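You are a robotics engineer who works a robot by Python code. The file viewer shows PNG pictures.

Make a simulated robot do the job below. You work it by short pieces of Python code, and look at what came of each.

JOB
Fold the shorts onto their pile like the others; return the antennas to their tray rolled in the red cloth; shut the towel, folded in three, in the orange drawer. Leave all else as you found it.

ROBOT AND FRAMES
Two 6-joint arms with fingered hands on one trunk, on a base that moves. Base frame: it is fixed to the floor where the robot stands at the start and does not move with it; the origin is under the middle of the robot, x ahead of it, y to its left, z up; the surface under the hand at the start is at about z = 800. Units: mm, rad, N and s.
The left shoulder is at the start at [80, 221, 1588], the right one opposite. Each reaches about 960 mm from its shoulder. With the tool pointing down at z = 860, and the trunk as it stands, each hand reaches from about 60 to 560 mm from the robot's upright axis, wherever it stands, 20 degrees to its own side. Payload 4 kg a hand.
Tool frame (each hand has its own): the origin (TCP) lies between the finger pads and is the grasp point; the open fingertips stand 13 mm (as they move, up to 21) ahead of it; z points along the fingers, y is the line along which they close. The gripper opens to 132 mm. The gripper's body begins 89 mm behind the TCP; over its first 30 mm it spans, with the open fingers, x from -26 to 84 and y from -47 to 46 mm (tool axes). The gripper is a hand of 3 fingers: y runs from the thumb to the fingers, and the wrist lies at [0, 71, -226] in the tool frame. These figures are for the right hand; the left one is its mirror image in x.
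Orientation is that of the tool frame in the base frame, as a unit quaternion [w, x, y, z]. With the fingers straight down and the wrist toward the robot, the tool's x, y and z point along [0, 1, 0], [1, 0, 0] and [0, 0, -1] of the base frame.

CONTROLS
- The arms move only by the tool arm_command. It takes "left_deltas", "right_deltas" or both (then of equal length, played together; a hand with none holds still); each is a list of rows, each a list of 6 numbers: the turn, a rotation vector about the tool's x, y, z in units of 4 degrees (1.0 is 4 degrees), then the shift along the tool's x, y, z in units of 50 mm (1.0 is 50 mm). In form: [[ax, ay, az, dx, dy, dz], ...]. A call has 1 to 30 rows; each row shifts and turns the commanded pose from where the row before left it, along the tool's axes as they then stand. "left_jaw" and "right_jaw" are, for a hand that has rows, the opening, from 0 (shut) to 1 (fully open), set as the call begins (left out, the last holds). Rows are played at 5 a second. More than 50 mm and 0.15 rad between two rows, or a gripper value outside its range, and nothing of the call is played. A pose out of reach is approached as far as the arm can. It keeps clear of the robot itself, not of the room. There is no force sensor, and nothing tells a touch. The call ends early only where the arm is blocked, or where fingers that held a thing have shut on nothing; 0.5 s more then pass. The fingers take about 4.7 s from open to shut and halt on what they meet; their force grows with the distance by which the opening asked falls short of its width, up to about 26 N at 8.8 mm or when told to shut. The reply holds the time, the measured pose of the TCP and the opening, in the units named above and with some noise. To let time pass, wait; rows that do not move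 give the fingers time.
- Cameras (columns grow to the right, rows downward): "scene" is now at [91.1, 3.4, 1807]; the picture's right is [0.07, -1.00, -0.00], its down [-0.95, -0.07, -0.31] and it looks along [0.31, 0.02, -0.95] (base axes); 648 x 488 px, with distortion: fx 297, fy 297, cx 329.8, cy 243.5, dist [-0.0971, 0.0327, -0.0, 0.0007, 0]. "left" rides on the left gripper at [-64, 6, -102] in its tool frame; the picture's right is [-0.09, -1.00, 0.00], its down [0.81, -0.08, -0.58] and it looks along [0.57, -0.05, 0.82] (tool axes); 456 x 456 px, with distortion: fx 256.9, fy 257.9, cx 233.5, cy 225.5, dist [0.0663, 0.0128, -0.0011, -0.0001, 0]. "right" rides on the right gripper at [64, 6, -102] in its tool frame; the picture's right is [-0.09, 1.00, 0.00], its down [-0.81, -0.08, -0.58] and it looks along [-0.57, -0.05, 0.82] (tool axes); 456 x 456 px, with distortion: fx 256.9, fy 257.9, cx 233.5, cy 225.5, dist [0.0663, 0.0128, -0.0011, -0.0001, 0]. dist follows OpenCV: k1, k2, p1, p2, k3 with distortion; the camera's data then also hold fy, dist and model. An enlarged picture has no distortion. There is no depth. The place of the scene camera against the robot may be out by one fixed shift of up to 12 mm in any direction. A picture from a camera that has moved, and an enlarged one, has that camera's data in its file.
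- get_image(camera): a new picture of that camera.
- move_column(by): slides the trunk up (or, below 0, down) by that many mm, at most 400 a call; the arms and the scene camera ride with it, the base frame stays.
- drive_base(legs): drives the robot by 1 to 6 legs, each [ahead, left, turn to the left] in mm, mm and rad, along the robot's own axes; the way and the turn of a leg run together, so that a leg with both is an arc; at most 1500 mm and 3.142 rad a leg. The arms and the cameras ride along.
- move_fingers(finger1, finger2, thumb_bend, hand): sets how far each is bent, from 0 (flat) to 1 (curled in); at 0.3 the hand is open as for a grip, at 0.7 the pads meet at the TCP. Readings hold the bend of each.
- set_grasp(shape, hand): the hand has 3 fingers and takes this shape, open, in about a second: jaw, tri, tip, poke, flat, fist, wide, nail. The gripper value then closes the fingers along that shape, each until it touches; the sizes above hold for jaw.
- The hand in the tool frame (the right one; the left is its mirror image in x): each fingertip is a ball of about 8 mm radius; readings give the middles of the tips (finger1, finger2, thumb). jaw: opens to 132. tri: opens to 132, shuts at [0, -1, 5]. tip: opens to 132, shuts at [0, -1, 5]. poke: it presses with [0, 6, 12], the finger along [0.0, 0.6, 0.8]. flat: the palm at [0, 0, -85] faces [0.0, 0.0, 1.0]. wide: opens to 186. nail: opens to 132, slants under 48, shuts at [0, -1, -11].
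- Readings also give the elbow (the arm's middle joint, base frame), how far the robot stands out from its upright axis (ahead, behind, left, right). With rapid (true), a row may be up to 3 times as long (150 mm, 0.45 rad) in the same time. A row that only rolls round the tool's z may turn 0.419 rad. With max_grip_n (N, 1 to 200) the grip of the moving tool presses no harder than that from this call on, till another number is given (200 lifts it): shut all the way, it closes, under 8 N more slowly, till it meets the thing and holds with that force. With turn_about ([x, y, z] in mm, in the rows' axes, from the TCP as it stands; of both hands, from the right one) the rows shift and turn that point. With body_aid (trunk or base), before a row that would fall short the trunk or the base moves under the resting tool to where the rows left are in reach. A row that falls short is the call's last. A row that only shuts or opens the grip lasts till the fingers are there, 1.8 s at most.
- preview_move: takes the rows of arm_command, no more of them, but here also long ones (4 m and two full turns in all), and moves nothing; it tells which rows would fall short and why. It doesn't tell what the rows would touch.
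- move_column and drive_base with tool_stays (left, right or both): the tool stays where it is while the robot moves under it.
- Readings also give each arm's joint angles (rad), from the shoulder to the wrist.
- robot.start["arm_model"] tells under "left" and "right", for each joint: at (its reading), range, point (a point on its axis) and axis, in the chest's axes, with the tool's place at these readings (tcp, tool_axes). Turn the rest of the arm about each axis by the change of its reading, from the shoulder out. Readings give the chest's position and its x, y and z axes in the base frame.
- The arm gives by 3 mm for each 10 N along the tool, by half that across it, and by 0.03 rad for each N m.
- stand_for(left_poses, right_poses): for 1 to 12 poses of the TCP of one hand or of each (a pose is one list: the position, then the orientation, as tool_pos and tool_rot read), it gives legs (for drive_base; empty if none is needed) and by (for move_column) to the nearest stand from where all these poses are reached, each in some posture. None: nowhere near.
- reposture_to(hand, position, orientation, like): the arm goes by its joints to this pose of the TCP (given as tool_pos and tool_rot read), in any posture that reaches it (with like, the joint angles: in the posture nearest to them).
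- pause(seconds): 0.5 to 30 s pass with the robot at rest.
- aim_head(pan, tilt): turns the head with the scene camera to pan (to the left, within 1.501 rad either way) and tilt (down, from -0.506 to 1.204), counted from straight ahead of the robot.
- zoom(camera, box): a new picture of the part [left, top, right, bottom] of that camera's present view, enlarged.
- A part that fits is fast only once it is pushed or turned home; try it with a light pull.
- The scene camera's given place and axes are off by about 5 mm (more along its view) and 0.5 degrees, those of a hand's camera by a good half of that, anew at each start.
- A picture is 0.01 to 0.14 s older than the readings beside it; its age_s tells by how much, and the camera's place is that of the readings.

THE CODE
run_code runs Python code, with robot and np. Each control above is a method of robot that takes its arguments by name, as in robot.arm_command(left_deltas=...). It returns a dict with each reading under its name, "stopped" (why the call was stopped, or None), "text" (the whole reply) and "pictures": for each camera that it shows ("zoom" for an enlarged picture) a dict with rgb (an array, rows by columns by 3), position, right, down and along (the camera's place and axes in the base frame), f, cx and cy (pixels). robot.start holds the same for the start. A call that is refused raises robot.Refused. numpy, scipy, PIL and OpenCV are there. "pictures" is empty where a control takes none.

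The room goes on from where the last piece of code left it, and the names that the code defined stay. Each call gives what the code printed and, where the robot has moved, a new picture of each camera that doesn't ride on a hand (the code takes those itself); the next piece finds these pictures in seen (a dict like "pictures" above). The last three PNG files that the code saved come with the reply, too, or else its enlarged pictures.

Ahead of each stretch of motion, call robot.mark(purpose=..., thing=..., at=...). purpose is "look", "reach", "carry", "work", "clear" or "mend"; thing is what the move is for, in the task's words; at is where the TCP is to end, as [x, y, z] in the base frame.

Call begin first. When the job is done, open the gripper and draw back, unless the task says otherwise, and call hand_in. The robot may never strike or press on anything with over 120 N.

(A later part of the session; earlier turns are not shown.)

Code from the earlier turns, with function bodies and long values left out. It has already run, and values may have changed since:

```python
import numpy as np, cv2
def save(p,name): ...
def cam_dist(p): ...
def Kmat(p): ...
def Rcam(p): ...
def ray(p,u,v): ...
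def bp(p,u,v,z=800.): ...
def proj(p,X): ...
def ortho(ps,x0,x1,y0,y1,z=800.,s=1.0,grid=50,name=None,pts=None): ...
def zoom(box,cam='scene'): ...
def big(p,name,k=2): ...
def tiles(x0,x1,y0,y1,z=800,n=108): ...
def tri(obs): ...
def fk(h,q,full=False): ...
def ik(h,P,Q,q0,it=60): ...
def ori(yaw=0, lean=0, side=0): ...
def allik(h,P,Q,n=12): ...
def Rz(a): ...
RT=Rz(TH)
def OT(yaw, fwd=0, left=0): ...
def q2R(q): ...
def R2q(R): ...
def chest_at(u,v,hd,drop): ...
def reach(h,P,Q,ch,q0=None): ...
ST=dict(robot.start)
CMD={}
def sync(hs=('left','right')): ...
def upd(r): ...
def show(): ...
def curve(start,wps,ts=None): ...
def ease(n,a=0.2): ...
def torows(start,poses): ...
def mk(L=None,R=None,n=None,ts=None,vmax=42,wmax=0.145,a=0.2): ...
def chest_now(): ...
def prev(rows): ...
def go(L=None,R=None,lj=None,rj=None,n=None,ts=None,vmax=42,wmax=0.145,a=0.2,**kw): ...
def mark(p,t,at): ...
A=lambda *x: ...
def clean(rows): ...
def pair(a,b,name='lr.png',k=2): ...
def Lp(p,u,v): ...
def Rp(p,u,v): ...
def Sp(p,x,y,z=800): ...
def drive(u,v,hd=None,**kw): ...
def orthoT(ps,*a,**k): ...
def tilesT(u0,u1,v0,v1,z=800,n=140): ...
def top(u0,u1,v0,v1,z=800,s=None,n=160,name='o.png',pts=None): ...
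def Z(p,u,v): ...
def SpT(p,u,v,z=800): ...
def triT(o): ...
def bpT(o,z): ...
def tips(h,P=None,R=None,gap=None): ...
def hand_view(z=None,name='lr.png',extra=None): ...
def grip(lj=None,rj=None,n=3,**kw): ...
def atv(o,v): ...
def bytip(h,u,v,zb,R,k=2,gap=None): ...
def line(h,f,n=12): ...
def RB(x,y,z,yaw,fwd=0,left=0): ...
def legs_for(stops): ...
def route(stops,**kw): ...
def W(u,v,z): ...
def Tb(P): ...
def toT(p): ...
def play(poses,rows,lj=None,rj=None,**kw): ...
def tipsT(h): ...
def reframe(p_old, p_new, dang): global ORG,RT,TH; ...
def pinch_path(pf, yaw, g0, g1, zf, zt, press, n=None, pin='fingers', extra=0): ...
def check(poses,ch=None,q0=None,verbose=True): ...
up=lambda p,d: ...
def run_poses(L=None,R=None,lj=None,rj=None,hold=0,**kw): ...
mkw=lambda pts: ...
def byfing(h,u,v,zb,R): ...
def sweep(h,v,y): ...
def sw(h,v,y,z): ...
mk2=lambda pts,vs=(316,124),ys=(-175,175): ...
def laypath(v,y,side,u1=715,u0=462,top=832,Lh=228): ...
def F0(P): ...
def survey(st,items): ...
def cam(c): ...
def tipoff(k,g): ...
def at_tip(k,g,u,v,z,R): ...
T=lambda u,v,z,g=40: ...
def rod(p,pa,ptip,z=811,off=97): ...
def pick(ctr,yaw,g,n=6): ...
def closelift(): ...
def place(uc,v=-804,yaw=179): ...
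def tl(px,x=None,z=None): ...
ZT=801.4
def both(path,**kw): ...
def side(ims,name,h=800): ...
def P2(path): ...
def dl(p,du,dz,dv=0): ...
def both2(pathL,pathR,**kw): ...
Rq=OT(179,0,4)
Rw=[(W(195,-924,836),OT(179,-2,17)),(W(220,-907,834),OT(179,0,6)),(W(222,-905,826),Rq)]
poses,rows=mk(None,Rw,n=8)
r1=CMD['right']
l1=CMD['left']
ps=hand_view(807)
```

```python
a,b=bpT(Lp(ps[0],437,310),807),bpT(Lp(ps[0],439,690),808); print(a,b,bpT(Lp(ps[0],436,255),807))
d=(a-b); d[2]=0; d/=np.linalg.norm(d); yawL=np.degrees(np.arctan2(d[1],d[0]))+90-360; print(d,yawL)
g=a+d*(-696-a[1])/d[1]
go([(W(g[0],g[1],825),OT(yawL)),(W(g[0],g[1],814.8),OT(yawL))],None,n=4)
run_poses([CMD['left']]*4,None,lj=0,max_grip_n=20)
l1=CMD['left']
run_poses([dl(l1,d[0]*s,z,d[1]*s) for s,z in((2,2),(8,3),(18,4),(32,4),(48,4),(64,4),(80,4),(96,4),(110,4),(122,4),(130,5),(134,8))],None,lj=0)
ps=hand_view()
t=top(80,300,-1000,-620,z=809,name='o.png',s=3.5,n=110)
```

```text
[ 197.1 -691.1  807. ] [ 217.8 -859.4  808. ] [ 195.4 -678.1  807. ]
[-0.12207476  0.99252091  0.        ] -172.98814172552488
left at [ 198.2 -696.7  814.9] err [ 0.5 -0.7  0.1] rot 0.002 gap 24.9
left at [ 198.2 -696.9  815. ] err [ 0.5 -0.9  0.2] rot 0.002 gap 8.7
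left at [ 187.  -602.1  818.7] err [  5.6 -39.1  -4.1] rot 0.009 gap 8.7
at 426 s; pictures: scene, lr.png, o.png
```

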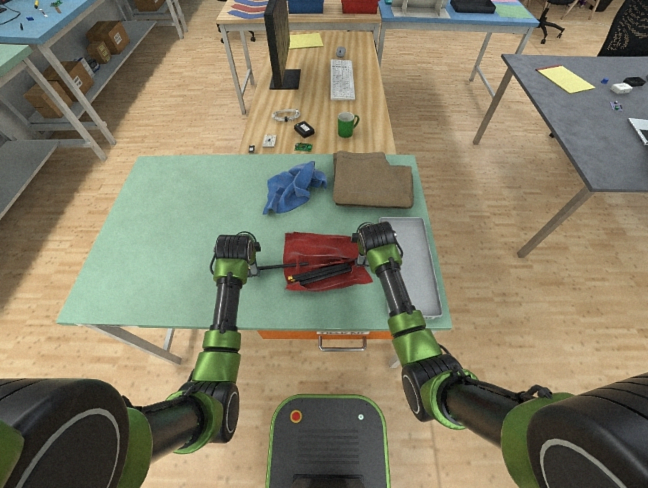

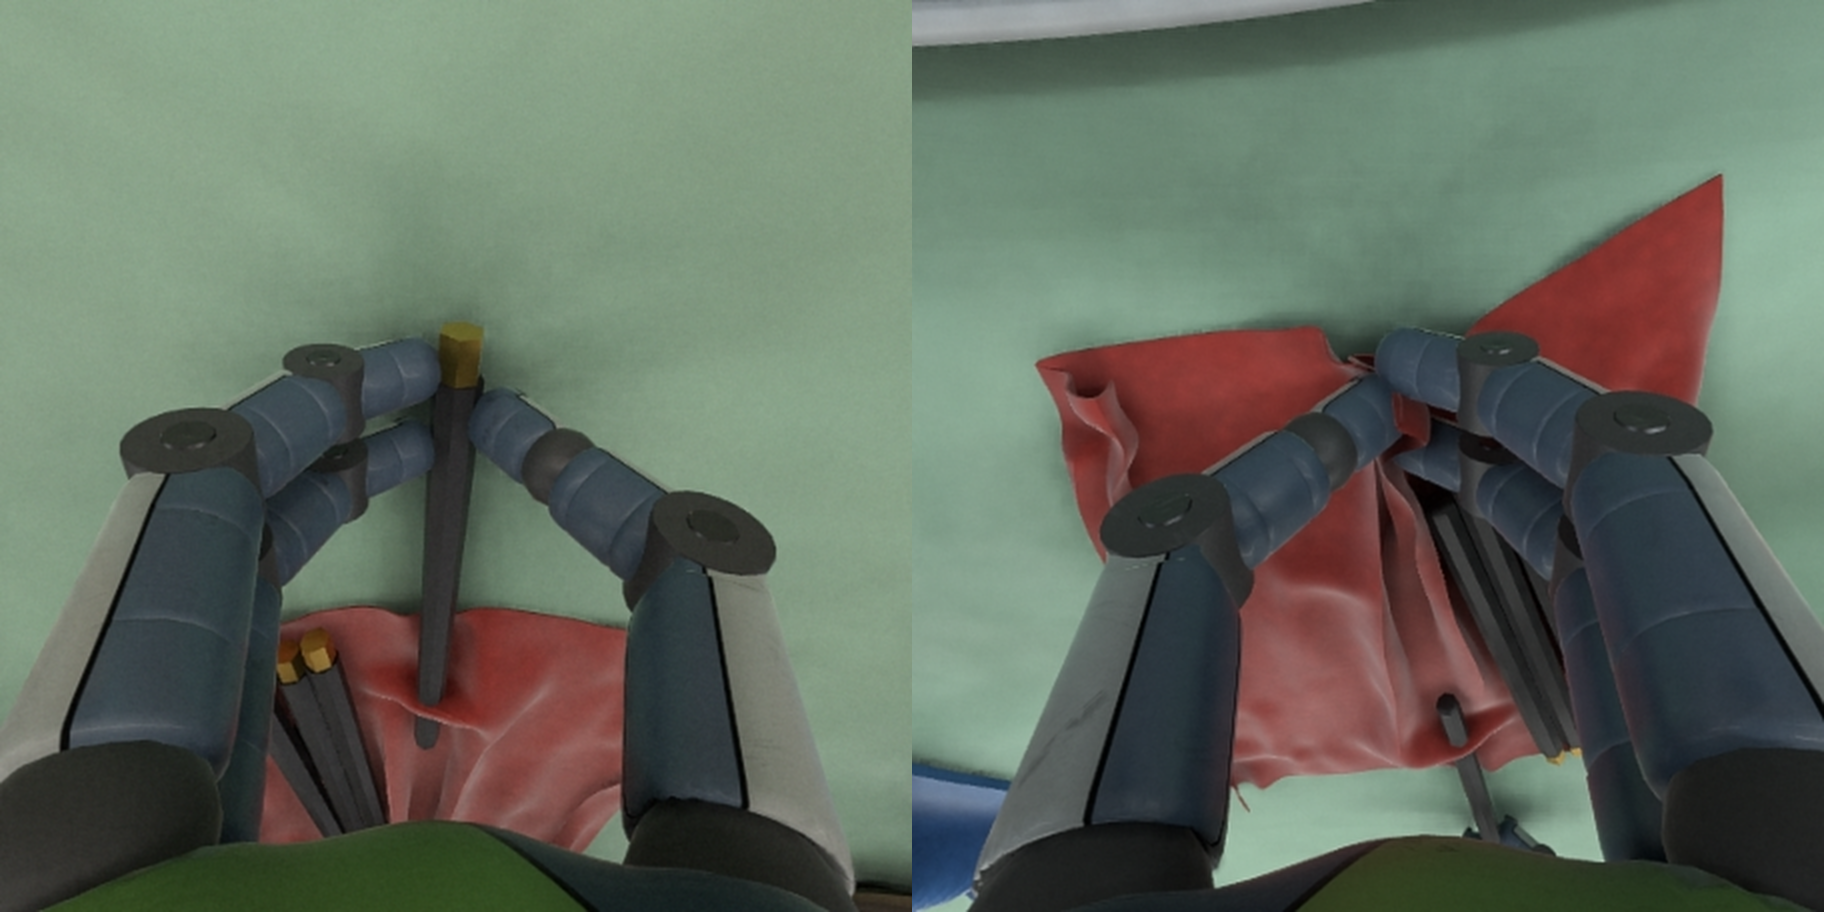

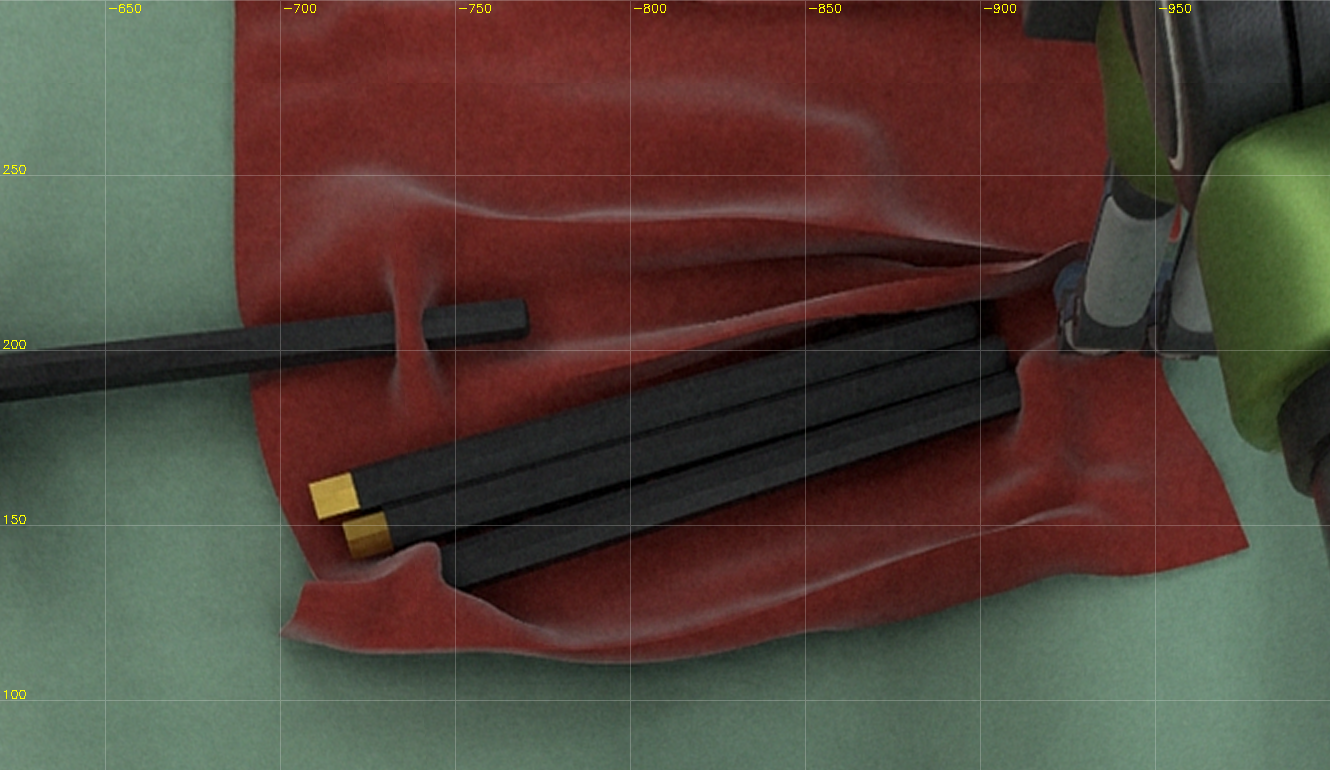

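```python
sync(['left']); P0=Tb(CMD['left'][0])
S=A(207,-737,0); r0_=np.hypot(P0[0]-S[0],P0[1]-S[1]); a0=np.degrees(np.arctan2(-(P0[0]-S[0]),P0[1]-S[1])); print(r0_,a0)
Lp_=[]
for da,dr,z in((1.5,4,819),(3.5,12,819),(5.5,22,819),(7.5,32,819),(9,40,819.5),(10,46,821),(10.5,48,827)):
    a_=np.radians(a0+da); Lp_.append((W(S[0]-np.sin(a_)*(r0_+dr),S[1]+np.cos(a_)*(r0_+dr),z),OT(yawL+da)))
check({'left':Lp_})
run_poses(Lp_,None,lj=0)
ps=hand_view()
t=top(60,380,-1000,-520,z=807,name='o.png',s=3,n=110)
```

```text
136.34296240033012 8.442129077518622
left n 7 maxerr 0.1 bad [] margins [1.77 1.11 0.81 2.71 0.97 0.01] step 0.03 min|j6| 0.99 joint-table 245 end [ 0.1  -0.04  0.    1.76 -0.16 -1.03 -2.9 ]
left at [ 146.4 -562.7  826.3] err [-0.8 -0.1 -0.7] rot 0.002 gap 8.7
at 433 s; pictures: scene, lr.png, o.png
```

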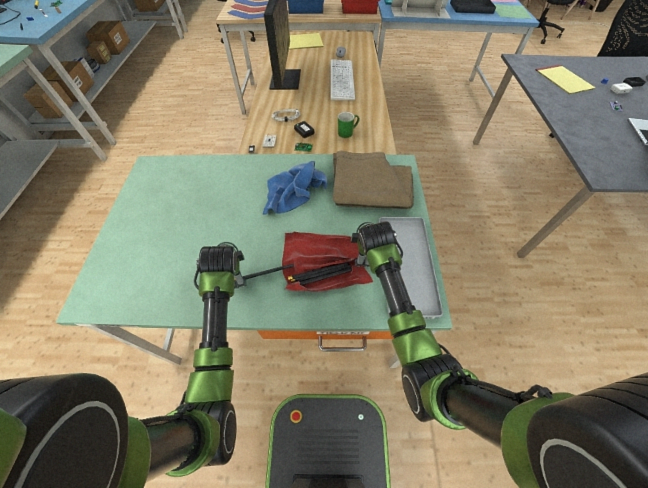

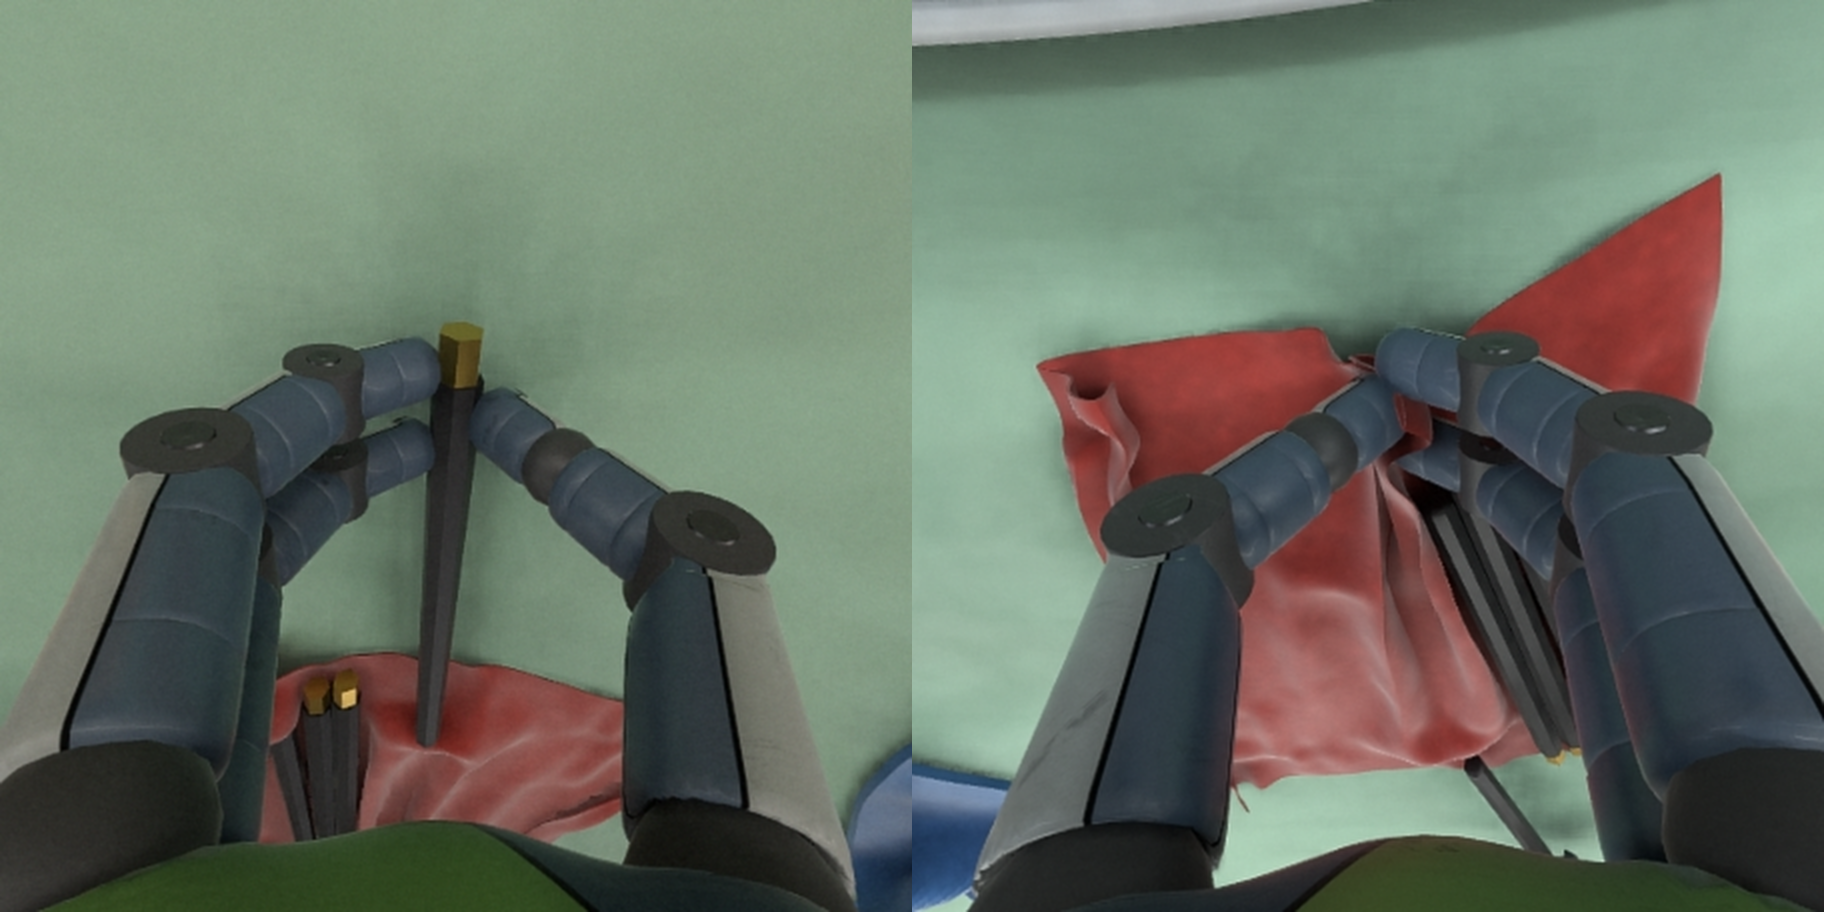

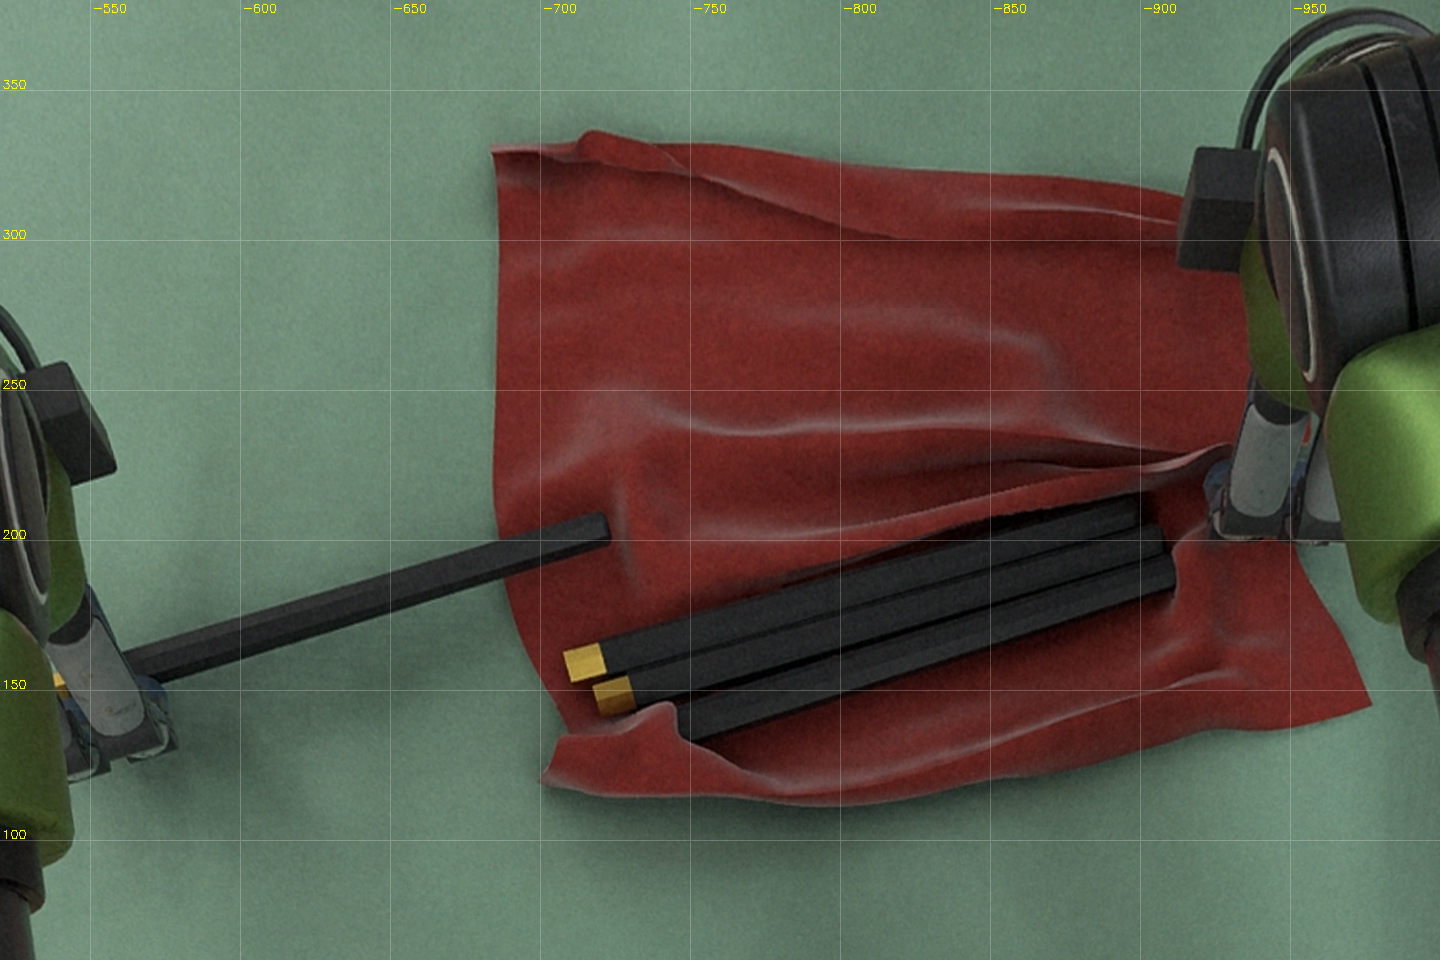

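```python
r1=(W(220,-937,812.8),OT(179,0,1))
l1=CMD['left']
Rp2=[dl(r1,0,2)]+[dl(r1,-1.0*i,0) for i in range(12)]+[dl(r1,-12,8),dl(r1,-12,24)]
run_poses([up(l1,min(22,4*i)) for i in range(len(Rp2))],Rp2,lj=0,rj=64)
ps=hand_view()
t=top(60,380,-1000,-620,z=807,name='o.png',s=3.5,n=110)
```

```text
left at [ 147.2 -562.2  848.9] err [ 0.   0.4 -0.1] rot 0.002 gap 8.7
right at [ 207.4 -938.6  837.1] err [-0.6 -1.6  0.3] rot 0.003 gap 56.0
at 437 s; pictures: scene, lr.png, o.png
```

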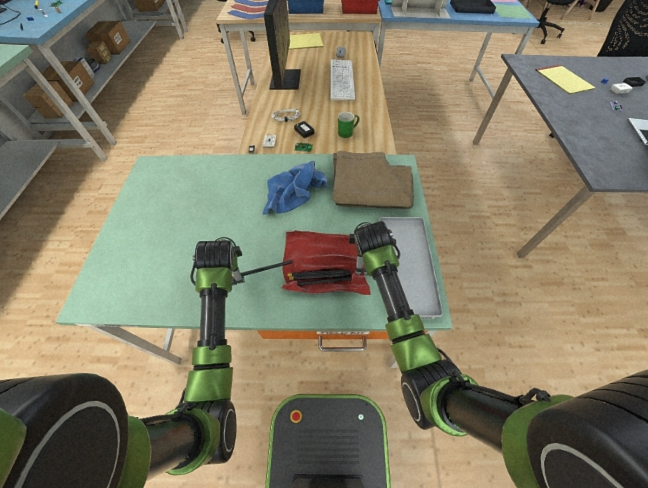

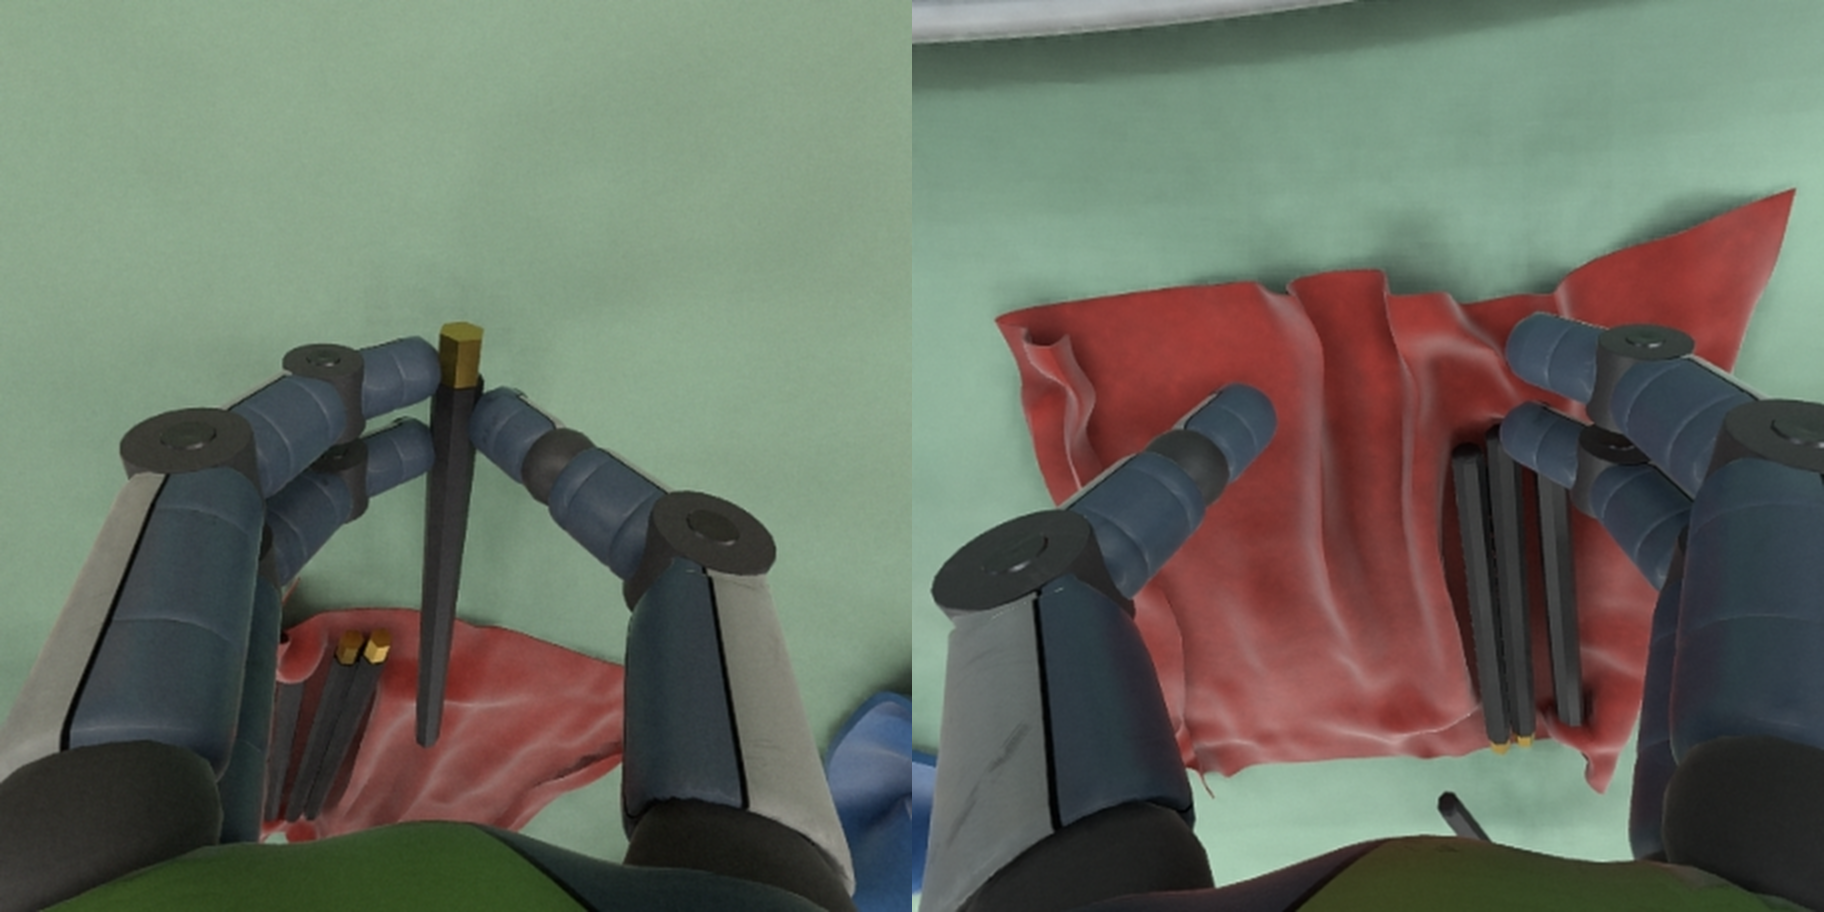

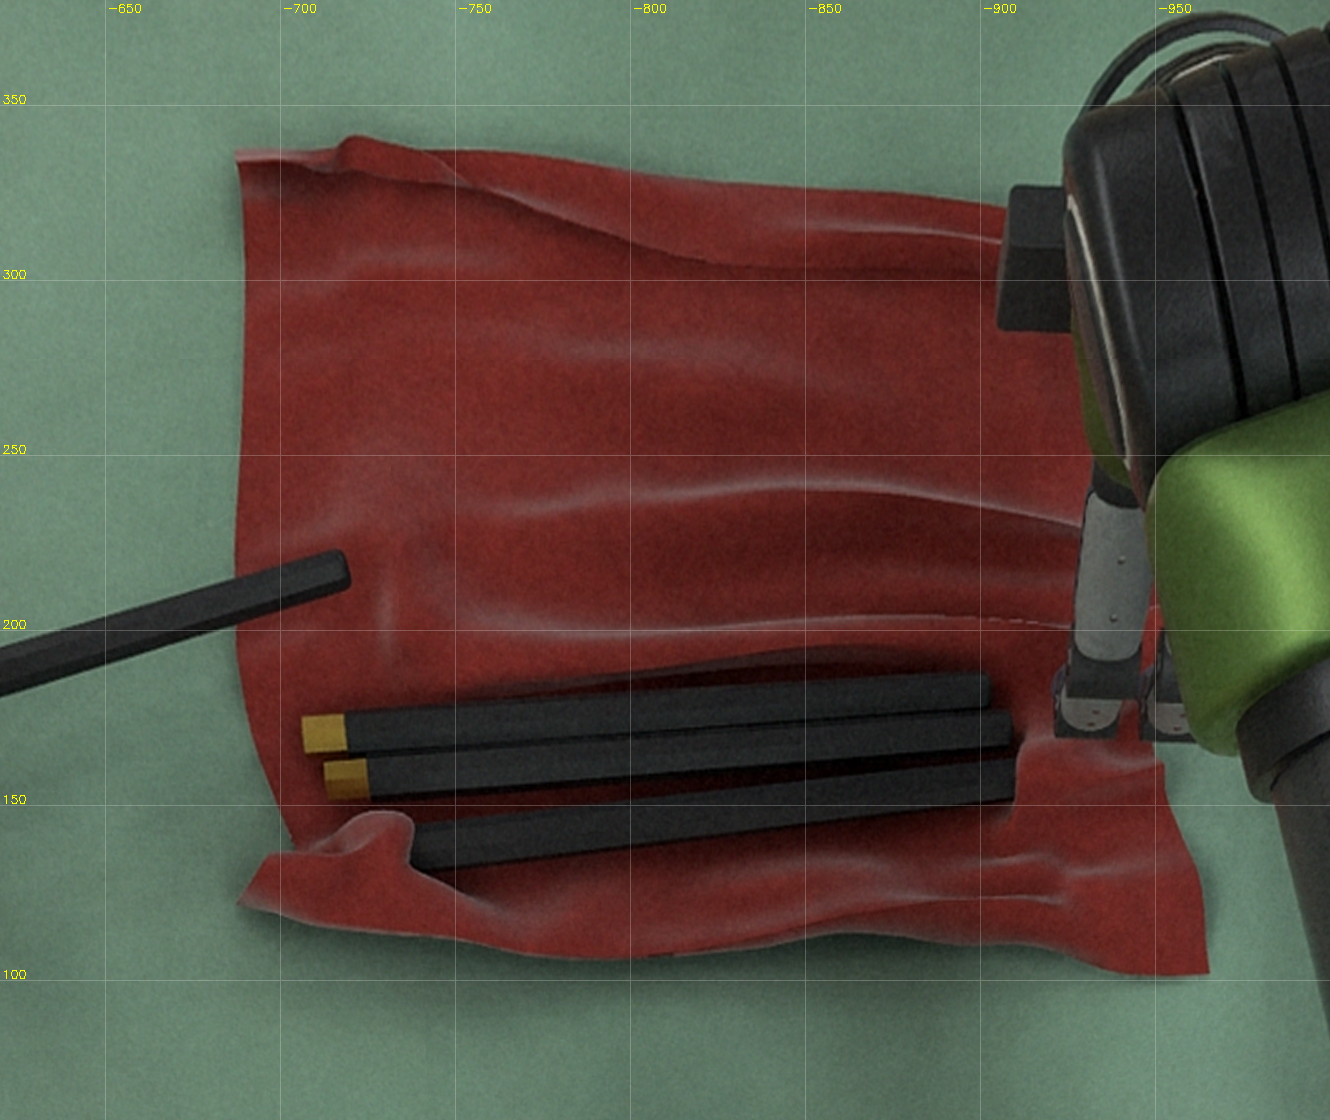

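```python
mark('mend','freed antenna back beside the others',W(186,-736,823))
Rf=OT(-176.3,-24); t_=np.array(ST['left_fingertips']); y_=(t_[:2,1].mean()+t_[2,1])/2
Pf=W(186,-736,818.5)-Rf@A(0,y_,7)
Lw=[(W(172,-660,852),OT(-170,-10)),(Pf+RT@A(2,3,16),Rf),(Pf,Rf)]
Rw=[(W(165,-925,856),OT(178)),(W(130,-912,848),OT(178)),(W(122,-910,842),OT(178))]
poses,rows=mk(Lw,Rw,vmax=25,wmax=.1,ts=[.5,.85,1]); check(poses)
if clean(rows):
    play(poses,rows,lj=0,rj=28)
    p=CMD['left']; run_poses([up(p,.3),up(p,.6),up(p,1.5),up(p,8),dl(p,-4,24)],None,lj=26,max_grip_n=200)
ps=hand_view(803)
t=top(60,300,-1000,-620,z=807,name='o.png',s=3.5,n=110)
```

```text
left n 13 maxerr 0.1 bad [] margins [1.63 1.12 0.75 2.68 0.61 0.09] step 0.10 min|j6| 1.11 joint-table 260 end [-0.24  0.37  0.    1.24 -0.11 -1.36 -2.84]
right n 13 maxerr 0.1 bad [] margins [1.44 1.12 0.78 2.54 0.86 0.21] step 0.03 min|j6| 1.05 joint-table 265 end [-0.43 -0.03  0.    1.79 -0.32 -1.13 -2.64]
arm-arm 200
left at [ 189.  -736.4  825.1] err [-0.  -0.5  0.3] rot 0.007 gap 8.7
right at [ 121.8 -912.3  841.6] err [-0.2 -2.3 -0.4] rot 0.003 gap 27.7
left at [ 184.4 -736.4  849.2] err [-0.6 -0.4  0.4] rot 0.005 gap 26.9
at 442 s; pictures: scene, lr.png, o.png
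```

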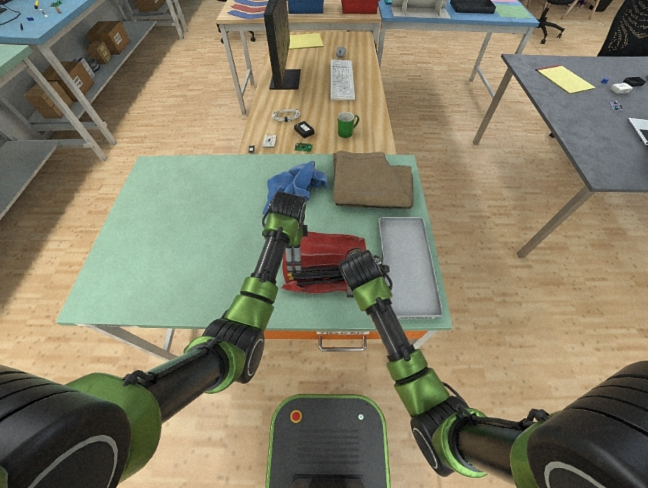

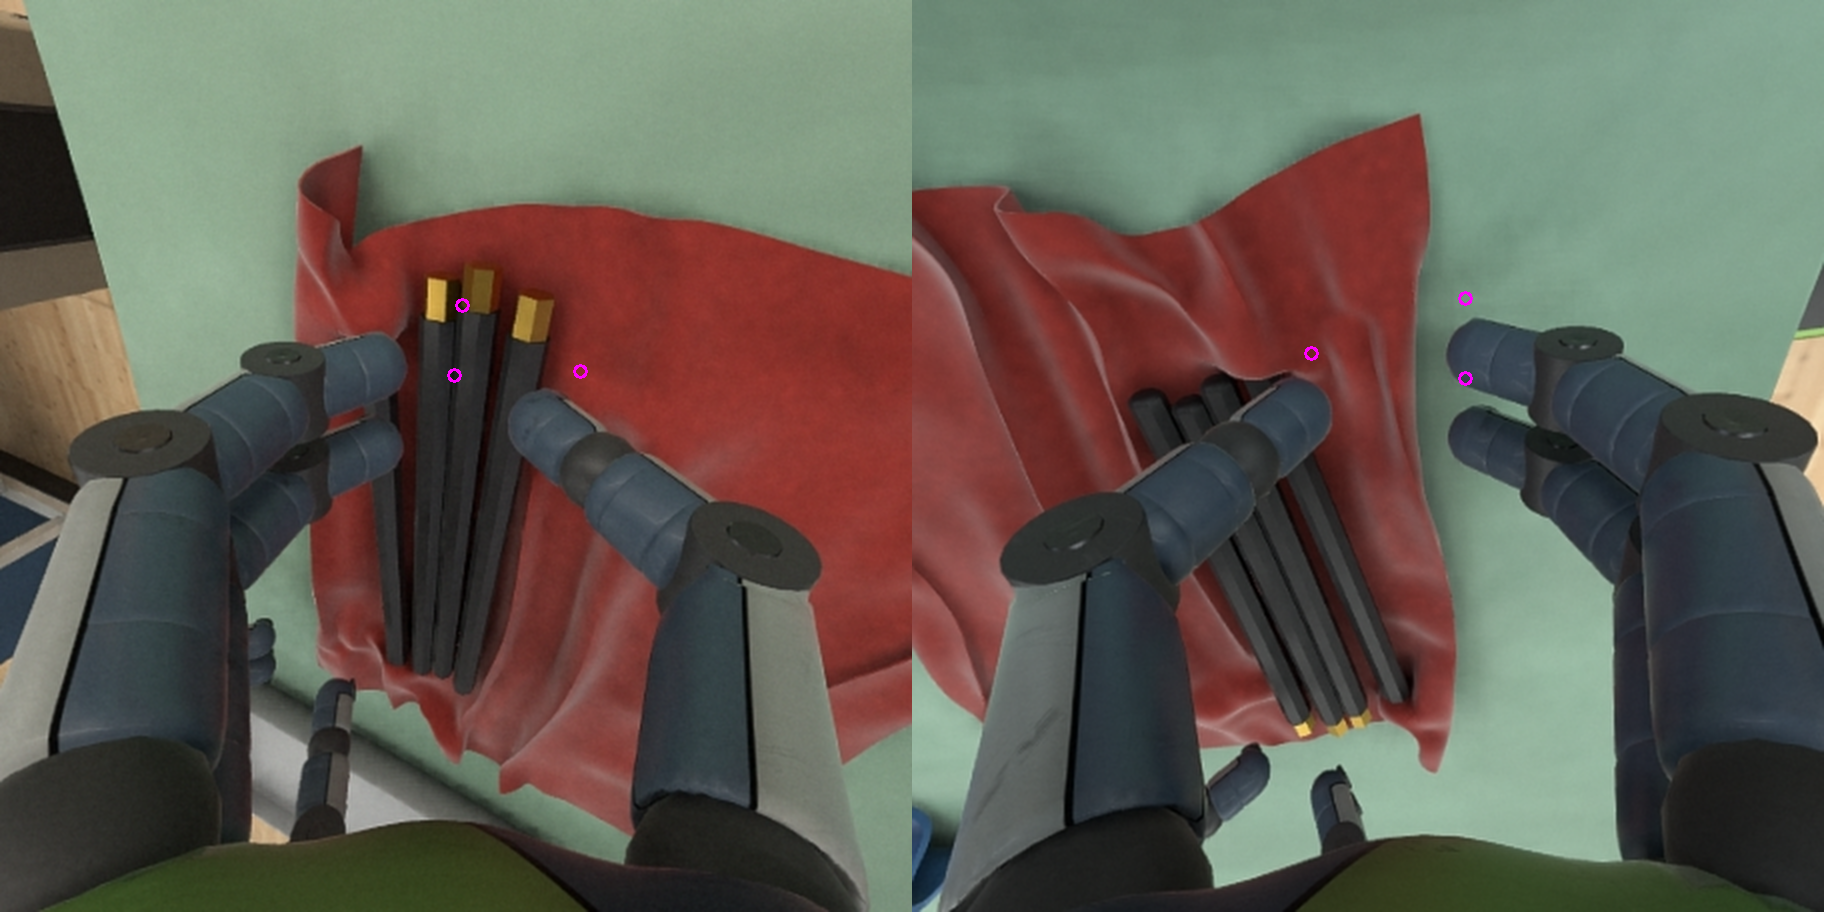

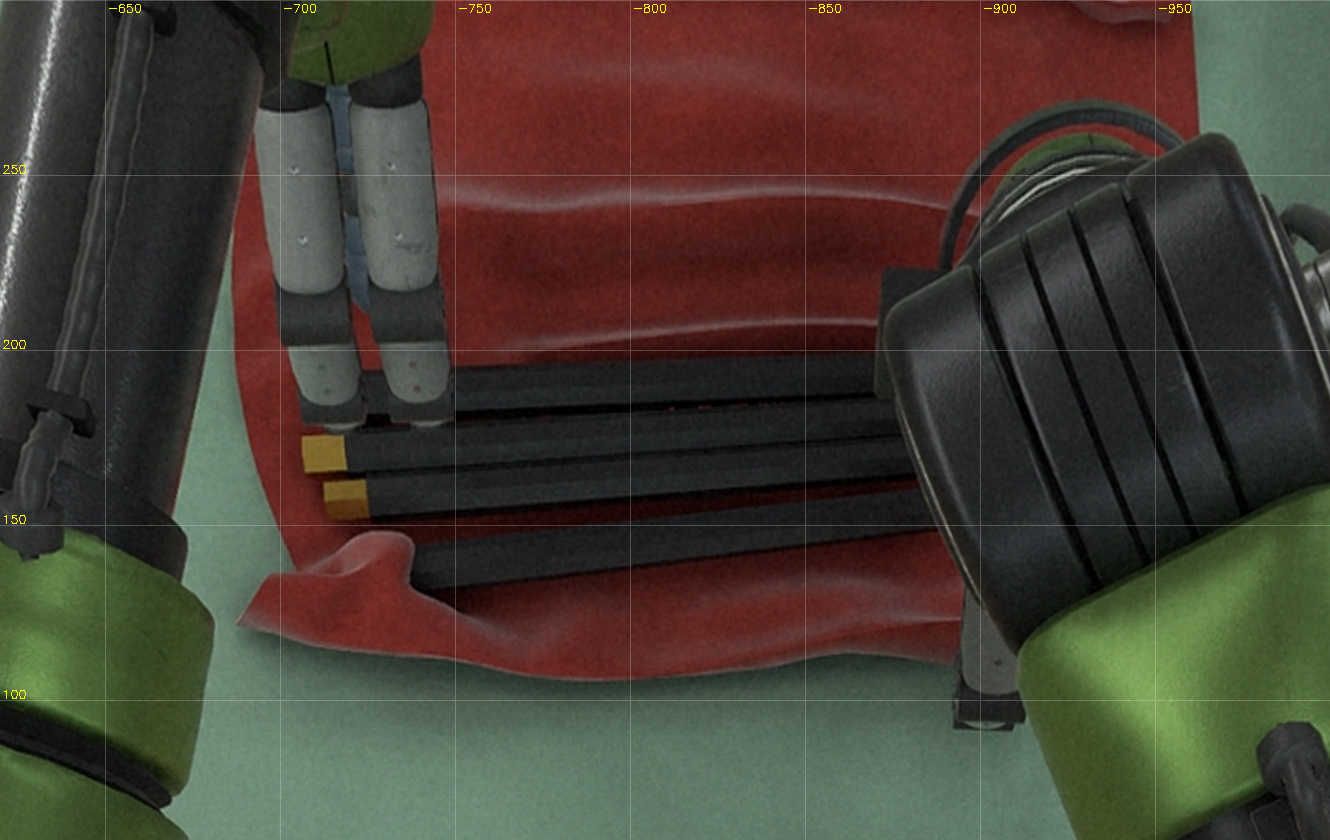

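```python
VL,VR=-765,-925
pl=pinch_path((126,VL),-176,22,0,ZT,ZT+1.5,2.5,pin='thumb'); pr=pinch_path((143,VR),178,31,0,ZT,ZT+1.5,2.5,pin='thumb')
mark('reach','near edge of the red cloth',pr[0][0])
Lw=[(W(150,-755,852),OT(-176,-10)),dl(pl[0],7,19)]
Rw=[dl(pr[0],2,26,5),dl(pr[0],0,19)]
poses,rows=mk(Lw,Rw,vmax=20,wmax=.1); check(poses)
if clean(rows): play(poses,rows,lj=22,rj=31)
ps=hand_view(803)
```

```text
left n 7 maxerr 0.0 bad [] margins [1.43 1.09 0.78 2.5  0.59 0.17] step 0.10 min|j6| 1.11 joint-table 256 end [-0.44 -0.06  0.    1.79 -0.36 -1.11 -2.58]
right n 7 maxerr 0.0 bad [] margins [1.44 1.09 0.77 2.54 0.88 0.35] step 0.01 min|j6| 1.09 joint-table 256 end [-0.4  -0.06  0.    1.79 -0.31 -1.09 -2.65]
arm-arm 150
left at [ 112.9 -766.8  832.5] err [-0.1 -0.4  1.4] rot 0.003 gap 21.6
right at [ 118.5 -926.   830.9] err [ 0.1 -1.8 -0.2] rot 0.006 gap 30.2
at 444 s; pictures: scene, lr.png
```

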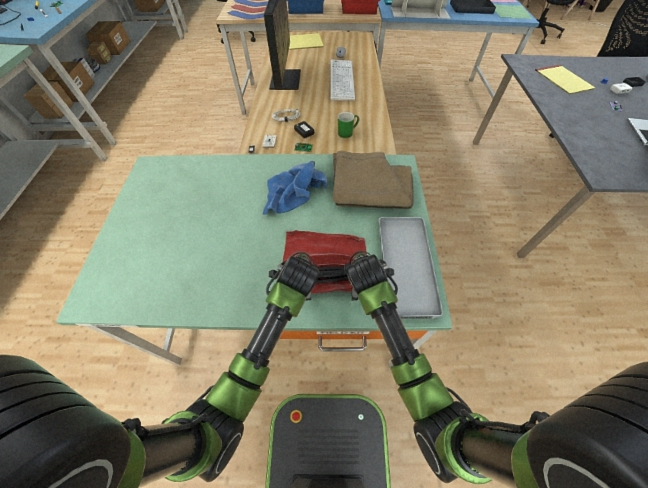

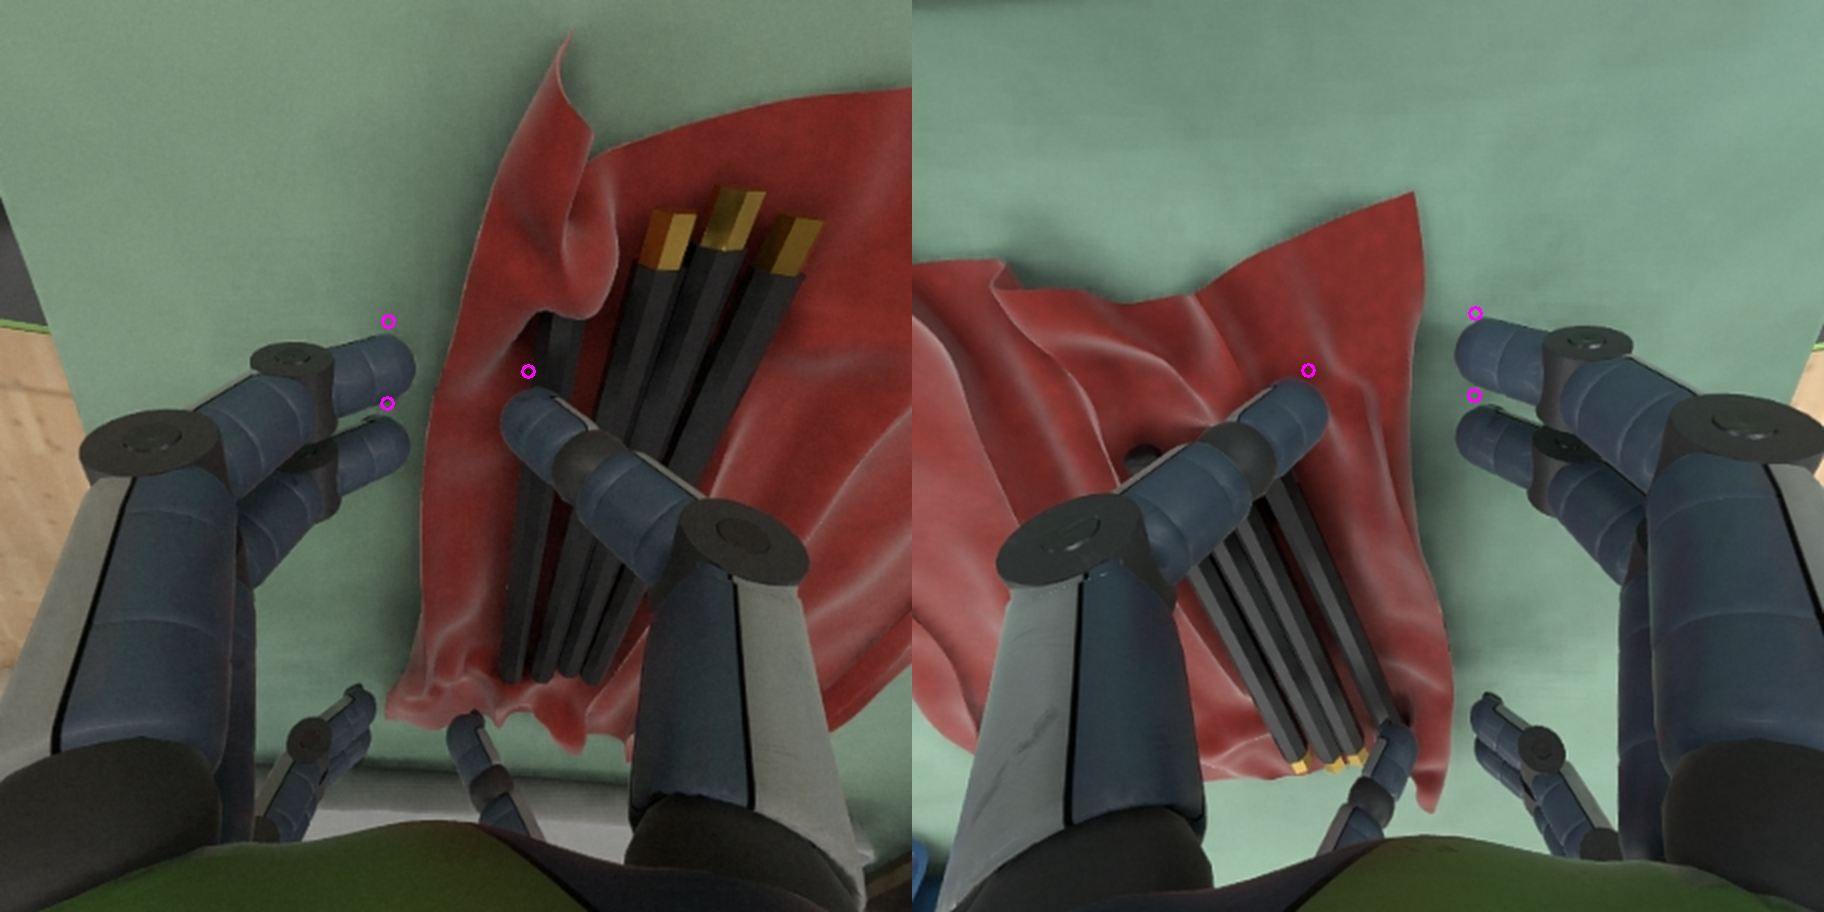

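```python
pr=pinch_path((146,VR+2),178,30,0,ZT,ZT+1.5,2.5,pin='thumb',n=6); pl=pinch_path((126.5,VL),-176,22,0,ZT,ZT+1.5,2.0,pin='thumb',n=4); pl=pl+[pl[-1]]*2
go([dl(pl[0],2,10),pl[0]],[dl(pr[0],0,10),pr[0]],n=4)
run_poses(pl[1:],pr[1:],lj=0,rj=0,hold=3)
print(tipsT('left'),tipsT('right'))
mark('work','red cloth: fold the near edge over the antennas',W(200,VR,835))
l1,r1=CMD['left'],CMD['right']
run_poses([dl(l1,*d) for d in((1,4),(4,12),(9,21),(16,29))],[dl(r1,*d) for d in((0,4),(1,12),(4,22),(9,31))],lj=0,rj=0)
ps=hand_view()
```

```text
left at [ 106.1 -766.9  814.7] err [-0.4 -0.5  2.1] rot 0.004 gap 21.8
right at [ 122.2 -923.9  814.6] err [ 0.2 -1.7  2.5] rot 0.004 gap 30.8
left at [ 117.6 -766.5  815. ] err [ 0.1 -0.8  2.4] rot 0.006 gap 0.0
right at [ 137.5 -923.5  814.9] err [ 0.7 -0.9  2.8] rot 0.005 gap 0.0
[[ 112.2 -754.9  808.3]
 [ 115.  -778.1  809.1]
 [ 122.3 -765.8  811.1]] [[ 132.  -935.7  808.1]
 [ 133.4 -911.2  808.7]
 [ 142.5 -922.7  811. ]]
left at [ 133.8 -765.8  842.5] err [ 0.4 -0.1  0.9] rot 0.007 gap 0.0
right at [ 146.1 -924.7  843.3] err [ 0.2 -2.1  0.2] rot 0.005 gap 0.0
at 450 s; pictures: scene, lr.png
```

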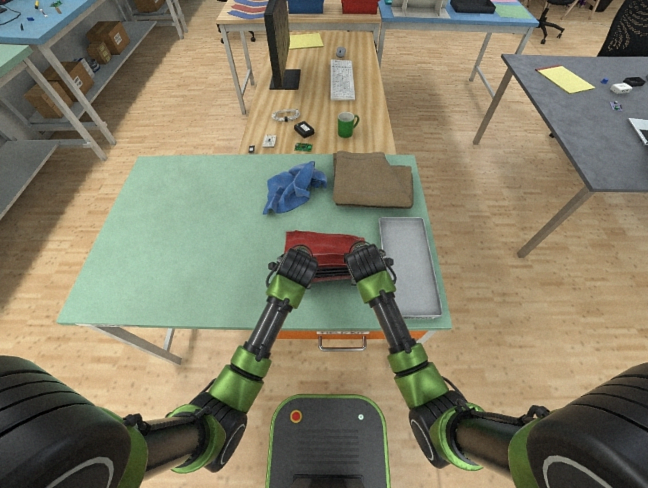

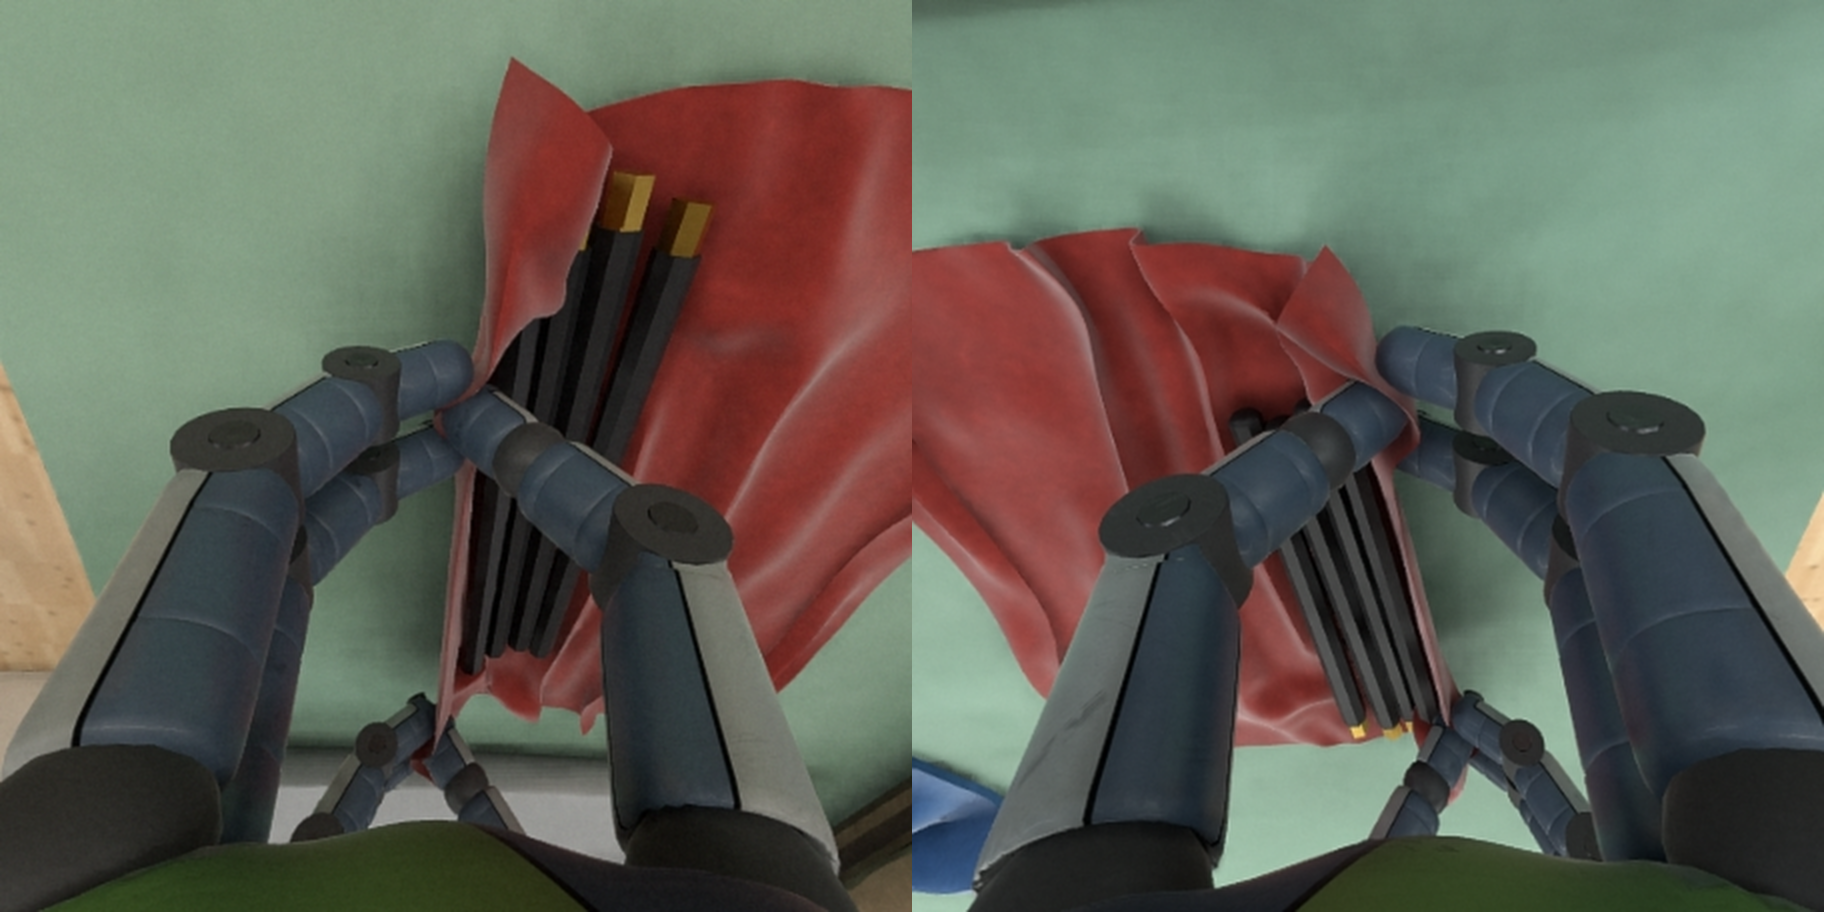

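```python
Lw=[(W(u,VL,z),OT(-176,f)) for u,z,f in[(152,853,0),(178,853,-4),(200,842,-8)]]
Rw=[(W(u,VR+2,z),OT(178,f)) for u,z,f in[(163,854,0),(188,854,-4),(210,843,-8)]]
poses,rows=mk(Lw,Rw,vmax=11,wmax=.1); check(poses)
if clean(rows): play(poses,rows,lj=0,rj=0)
ps=hand_view()
t=top(100,300,-1000,-620,z=812,name='o.png',s=3.5,n=110)
```

```text
left n 8 maxerr 0.1 bad [] margins [1.46 1.14 0.8  2.52 0.8  0.28] step 0.07 min|j6| 1.12 joint-table 269 end [-0.33  0.24  0.    1.48 -0.23 -1.21 -2.73]
right n 8 maxerr 0.1 bad [] margins [1.49 1.16 0.81 2.56 0.81 0.22] step 0.07 min|j6| 1.10 joint-table 271 end [-0.3   0.26  0.    1.46 -0.19 -1.19 -2.79]
arm-arm 150
left at [ 199.8 -765.9  842.6] err [-0.2 -0.9  0.6] rot 0.005 gap 0.0
right at [ 209.5 -924.7  843.8] err [-0.5 -1.7  0.8] rot 0.005 gap 0.0
at 456 s; pictures: scene, lr.png, o.png
```

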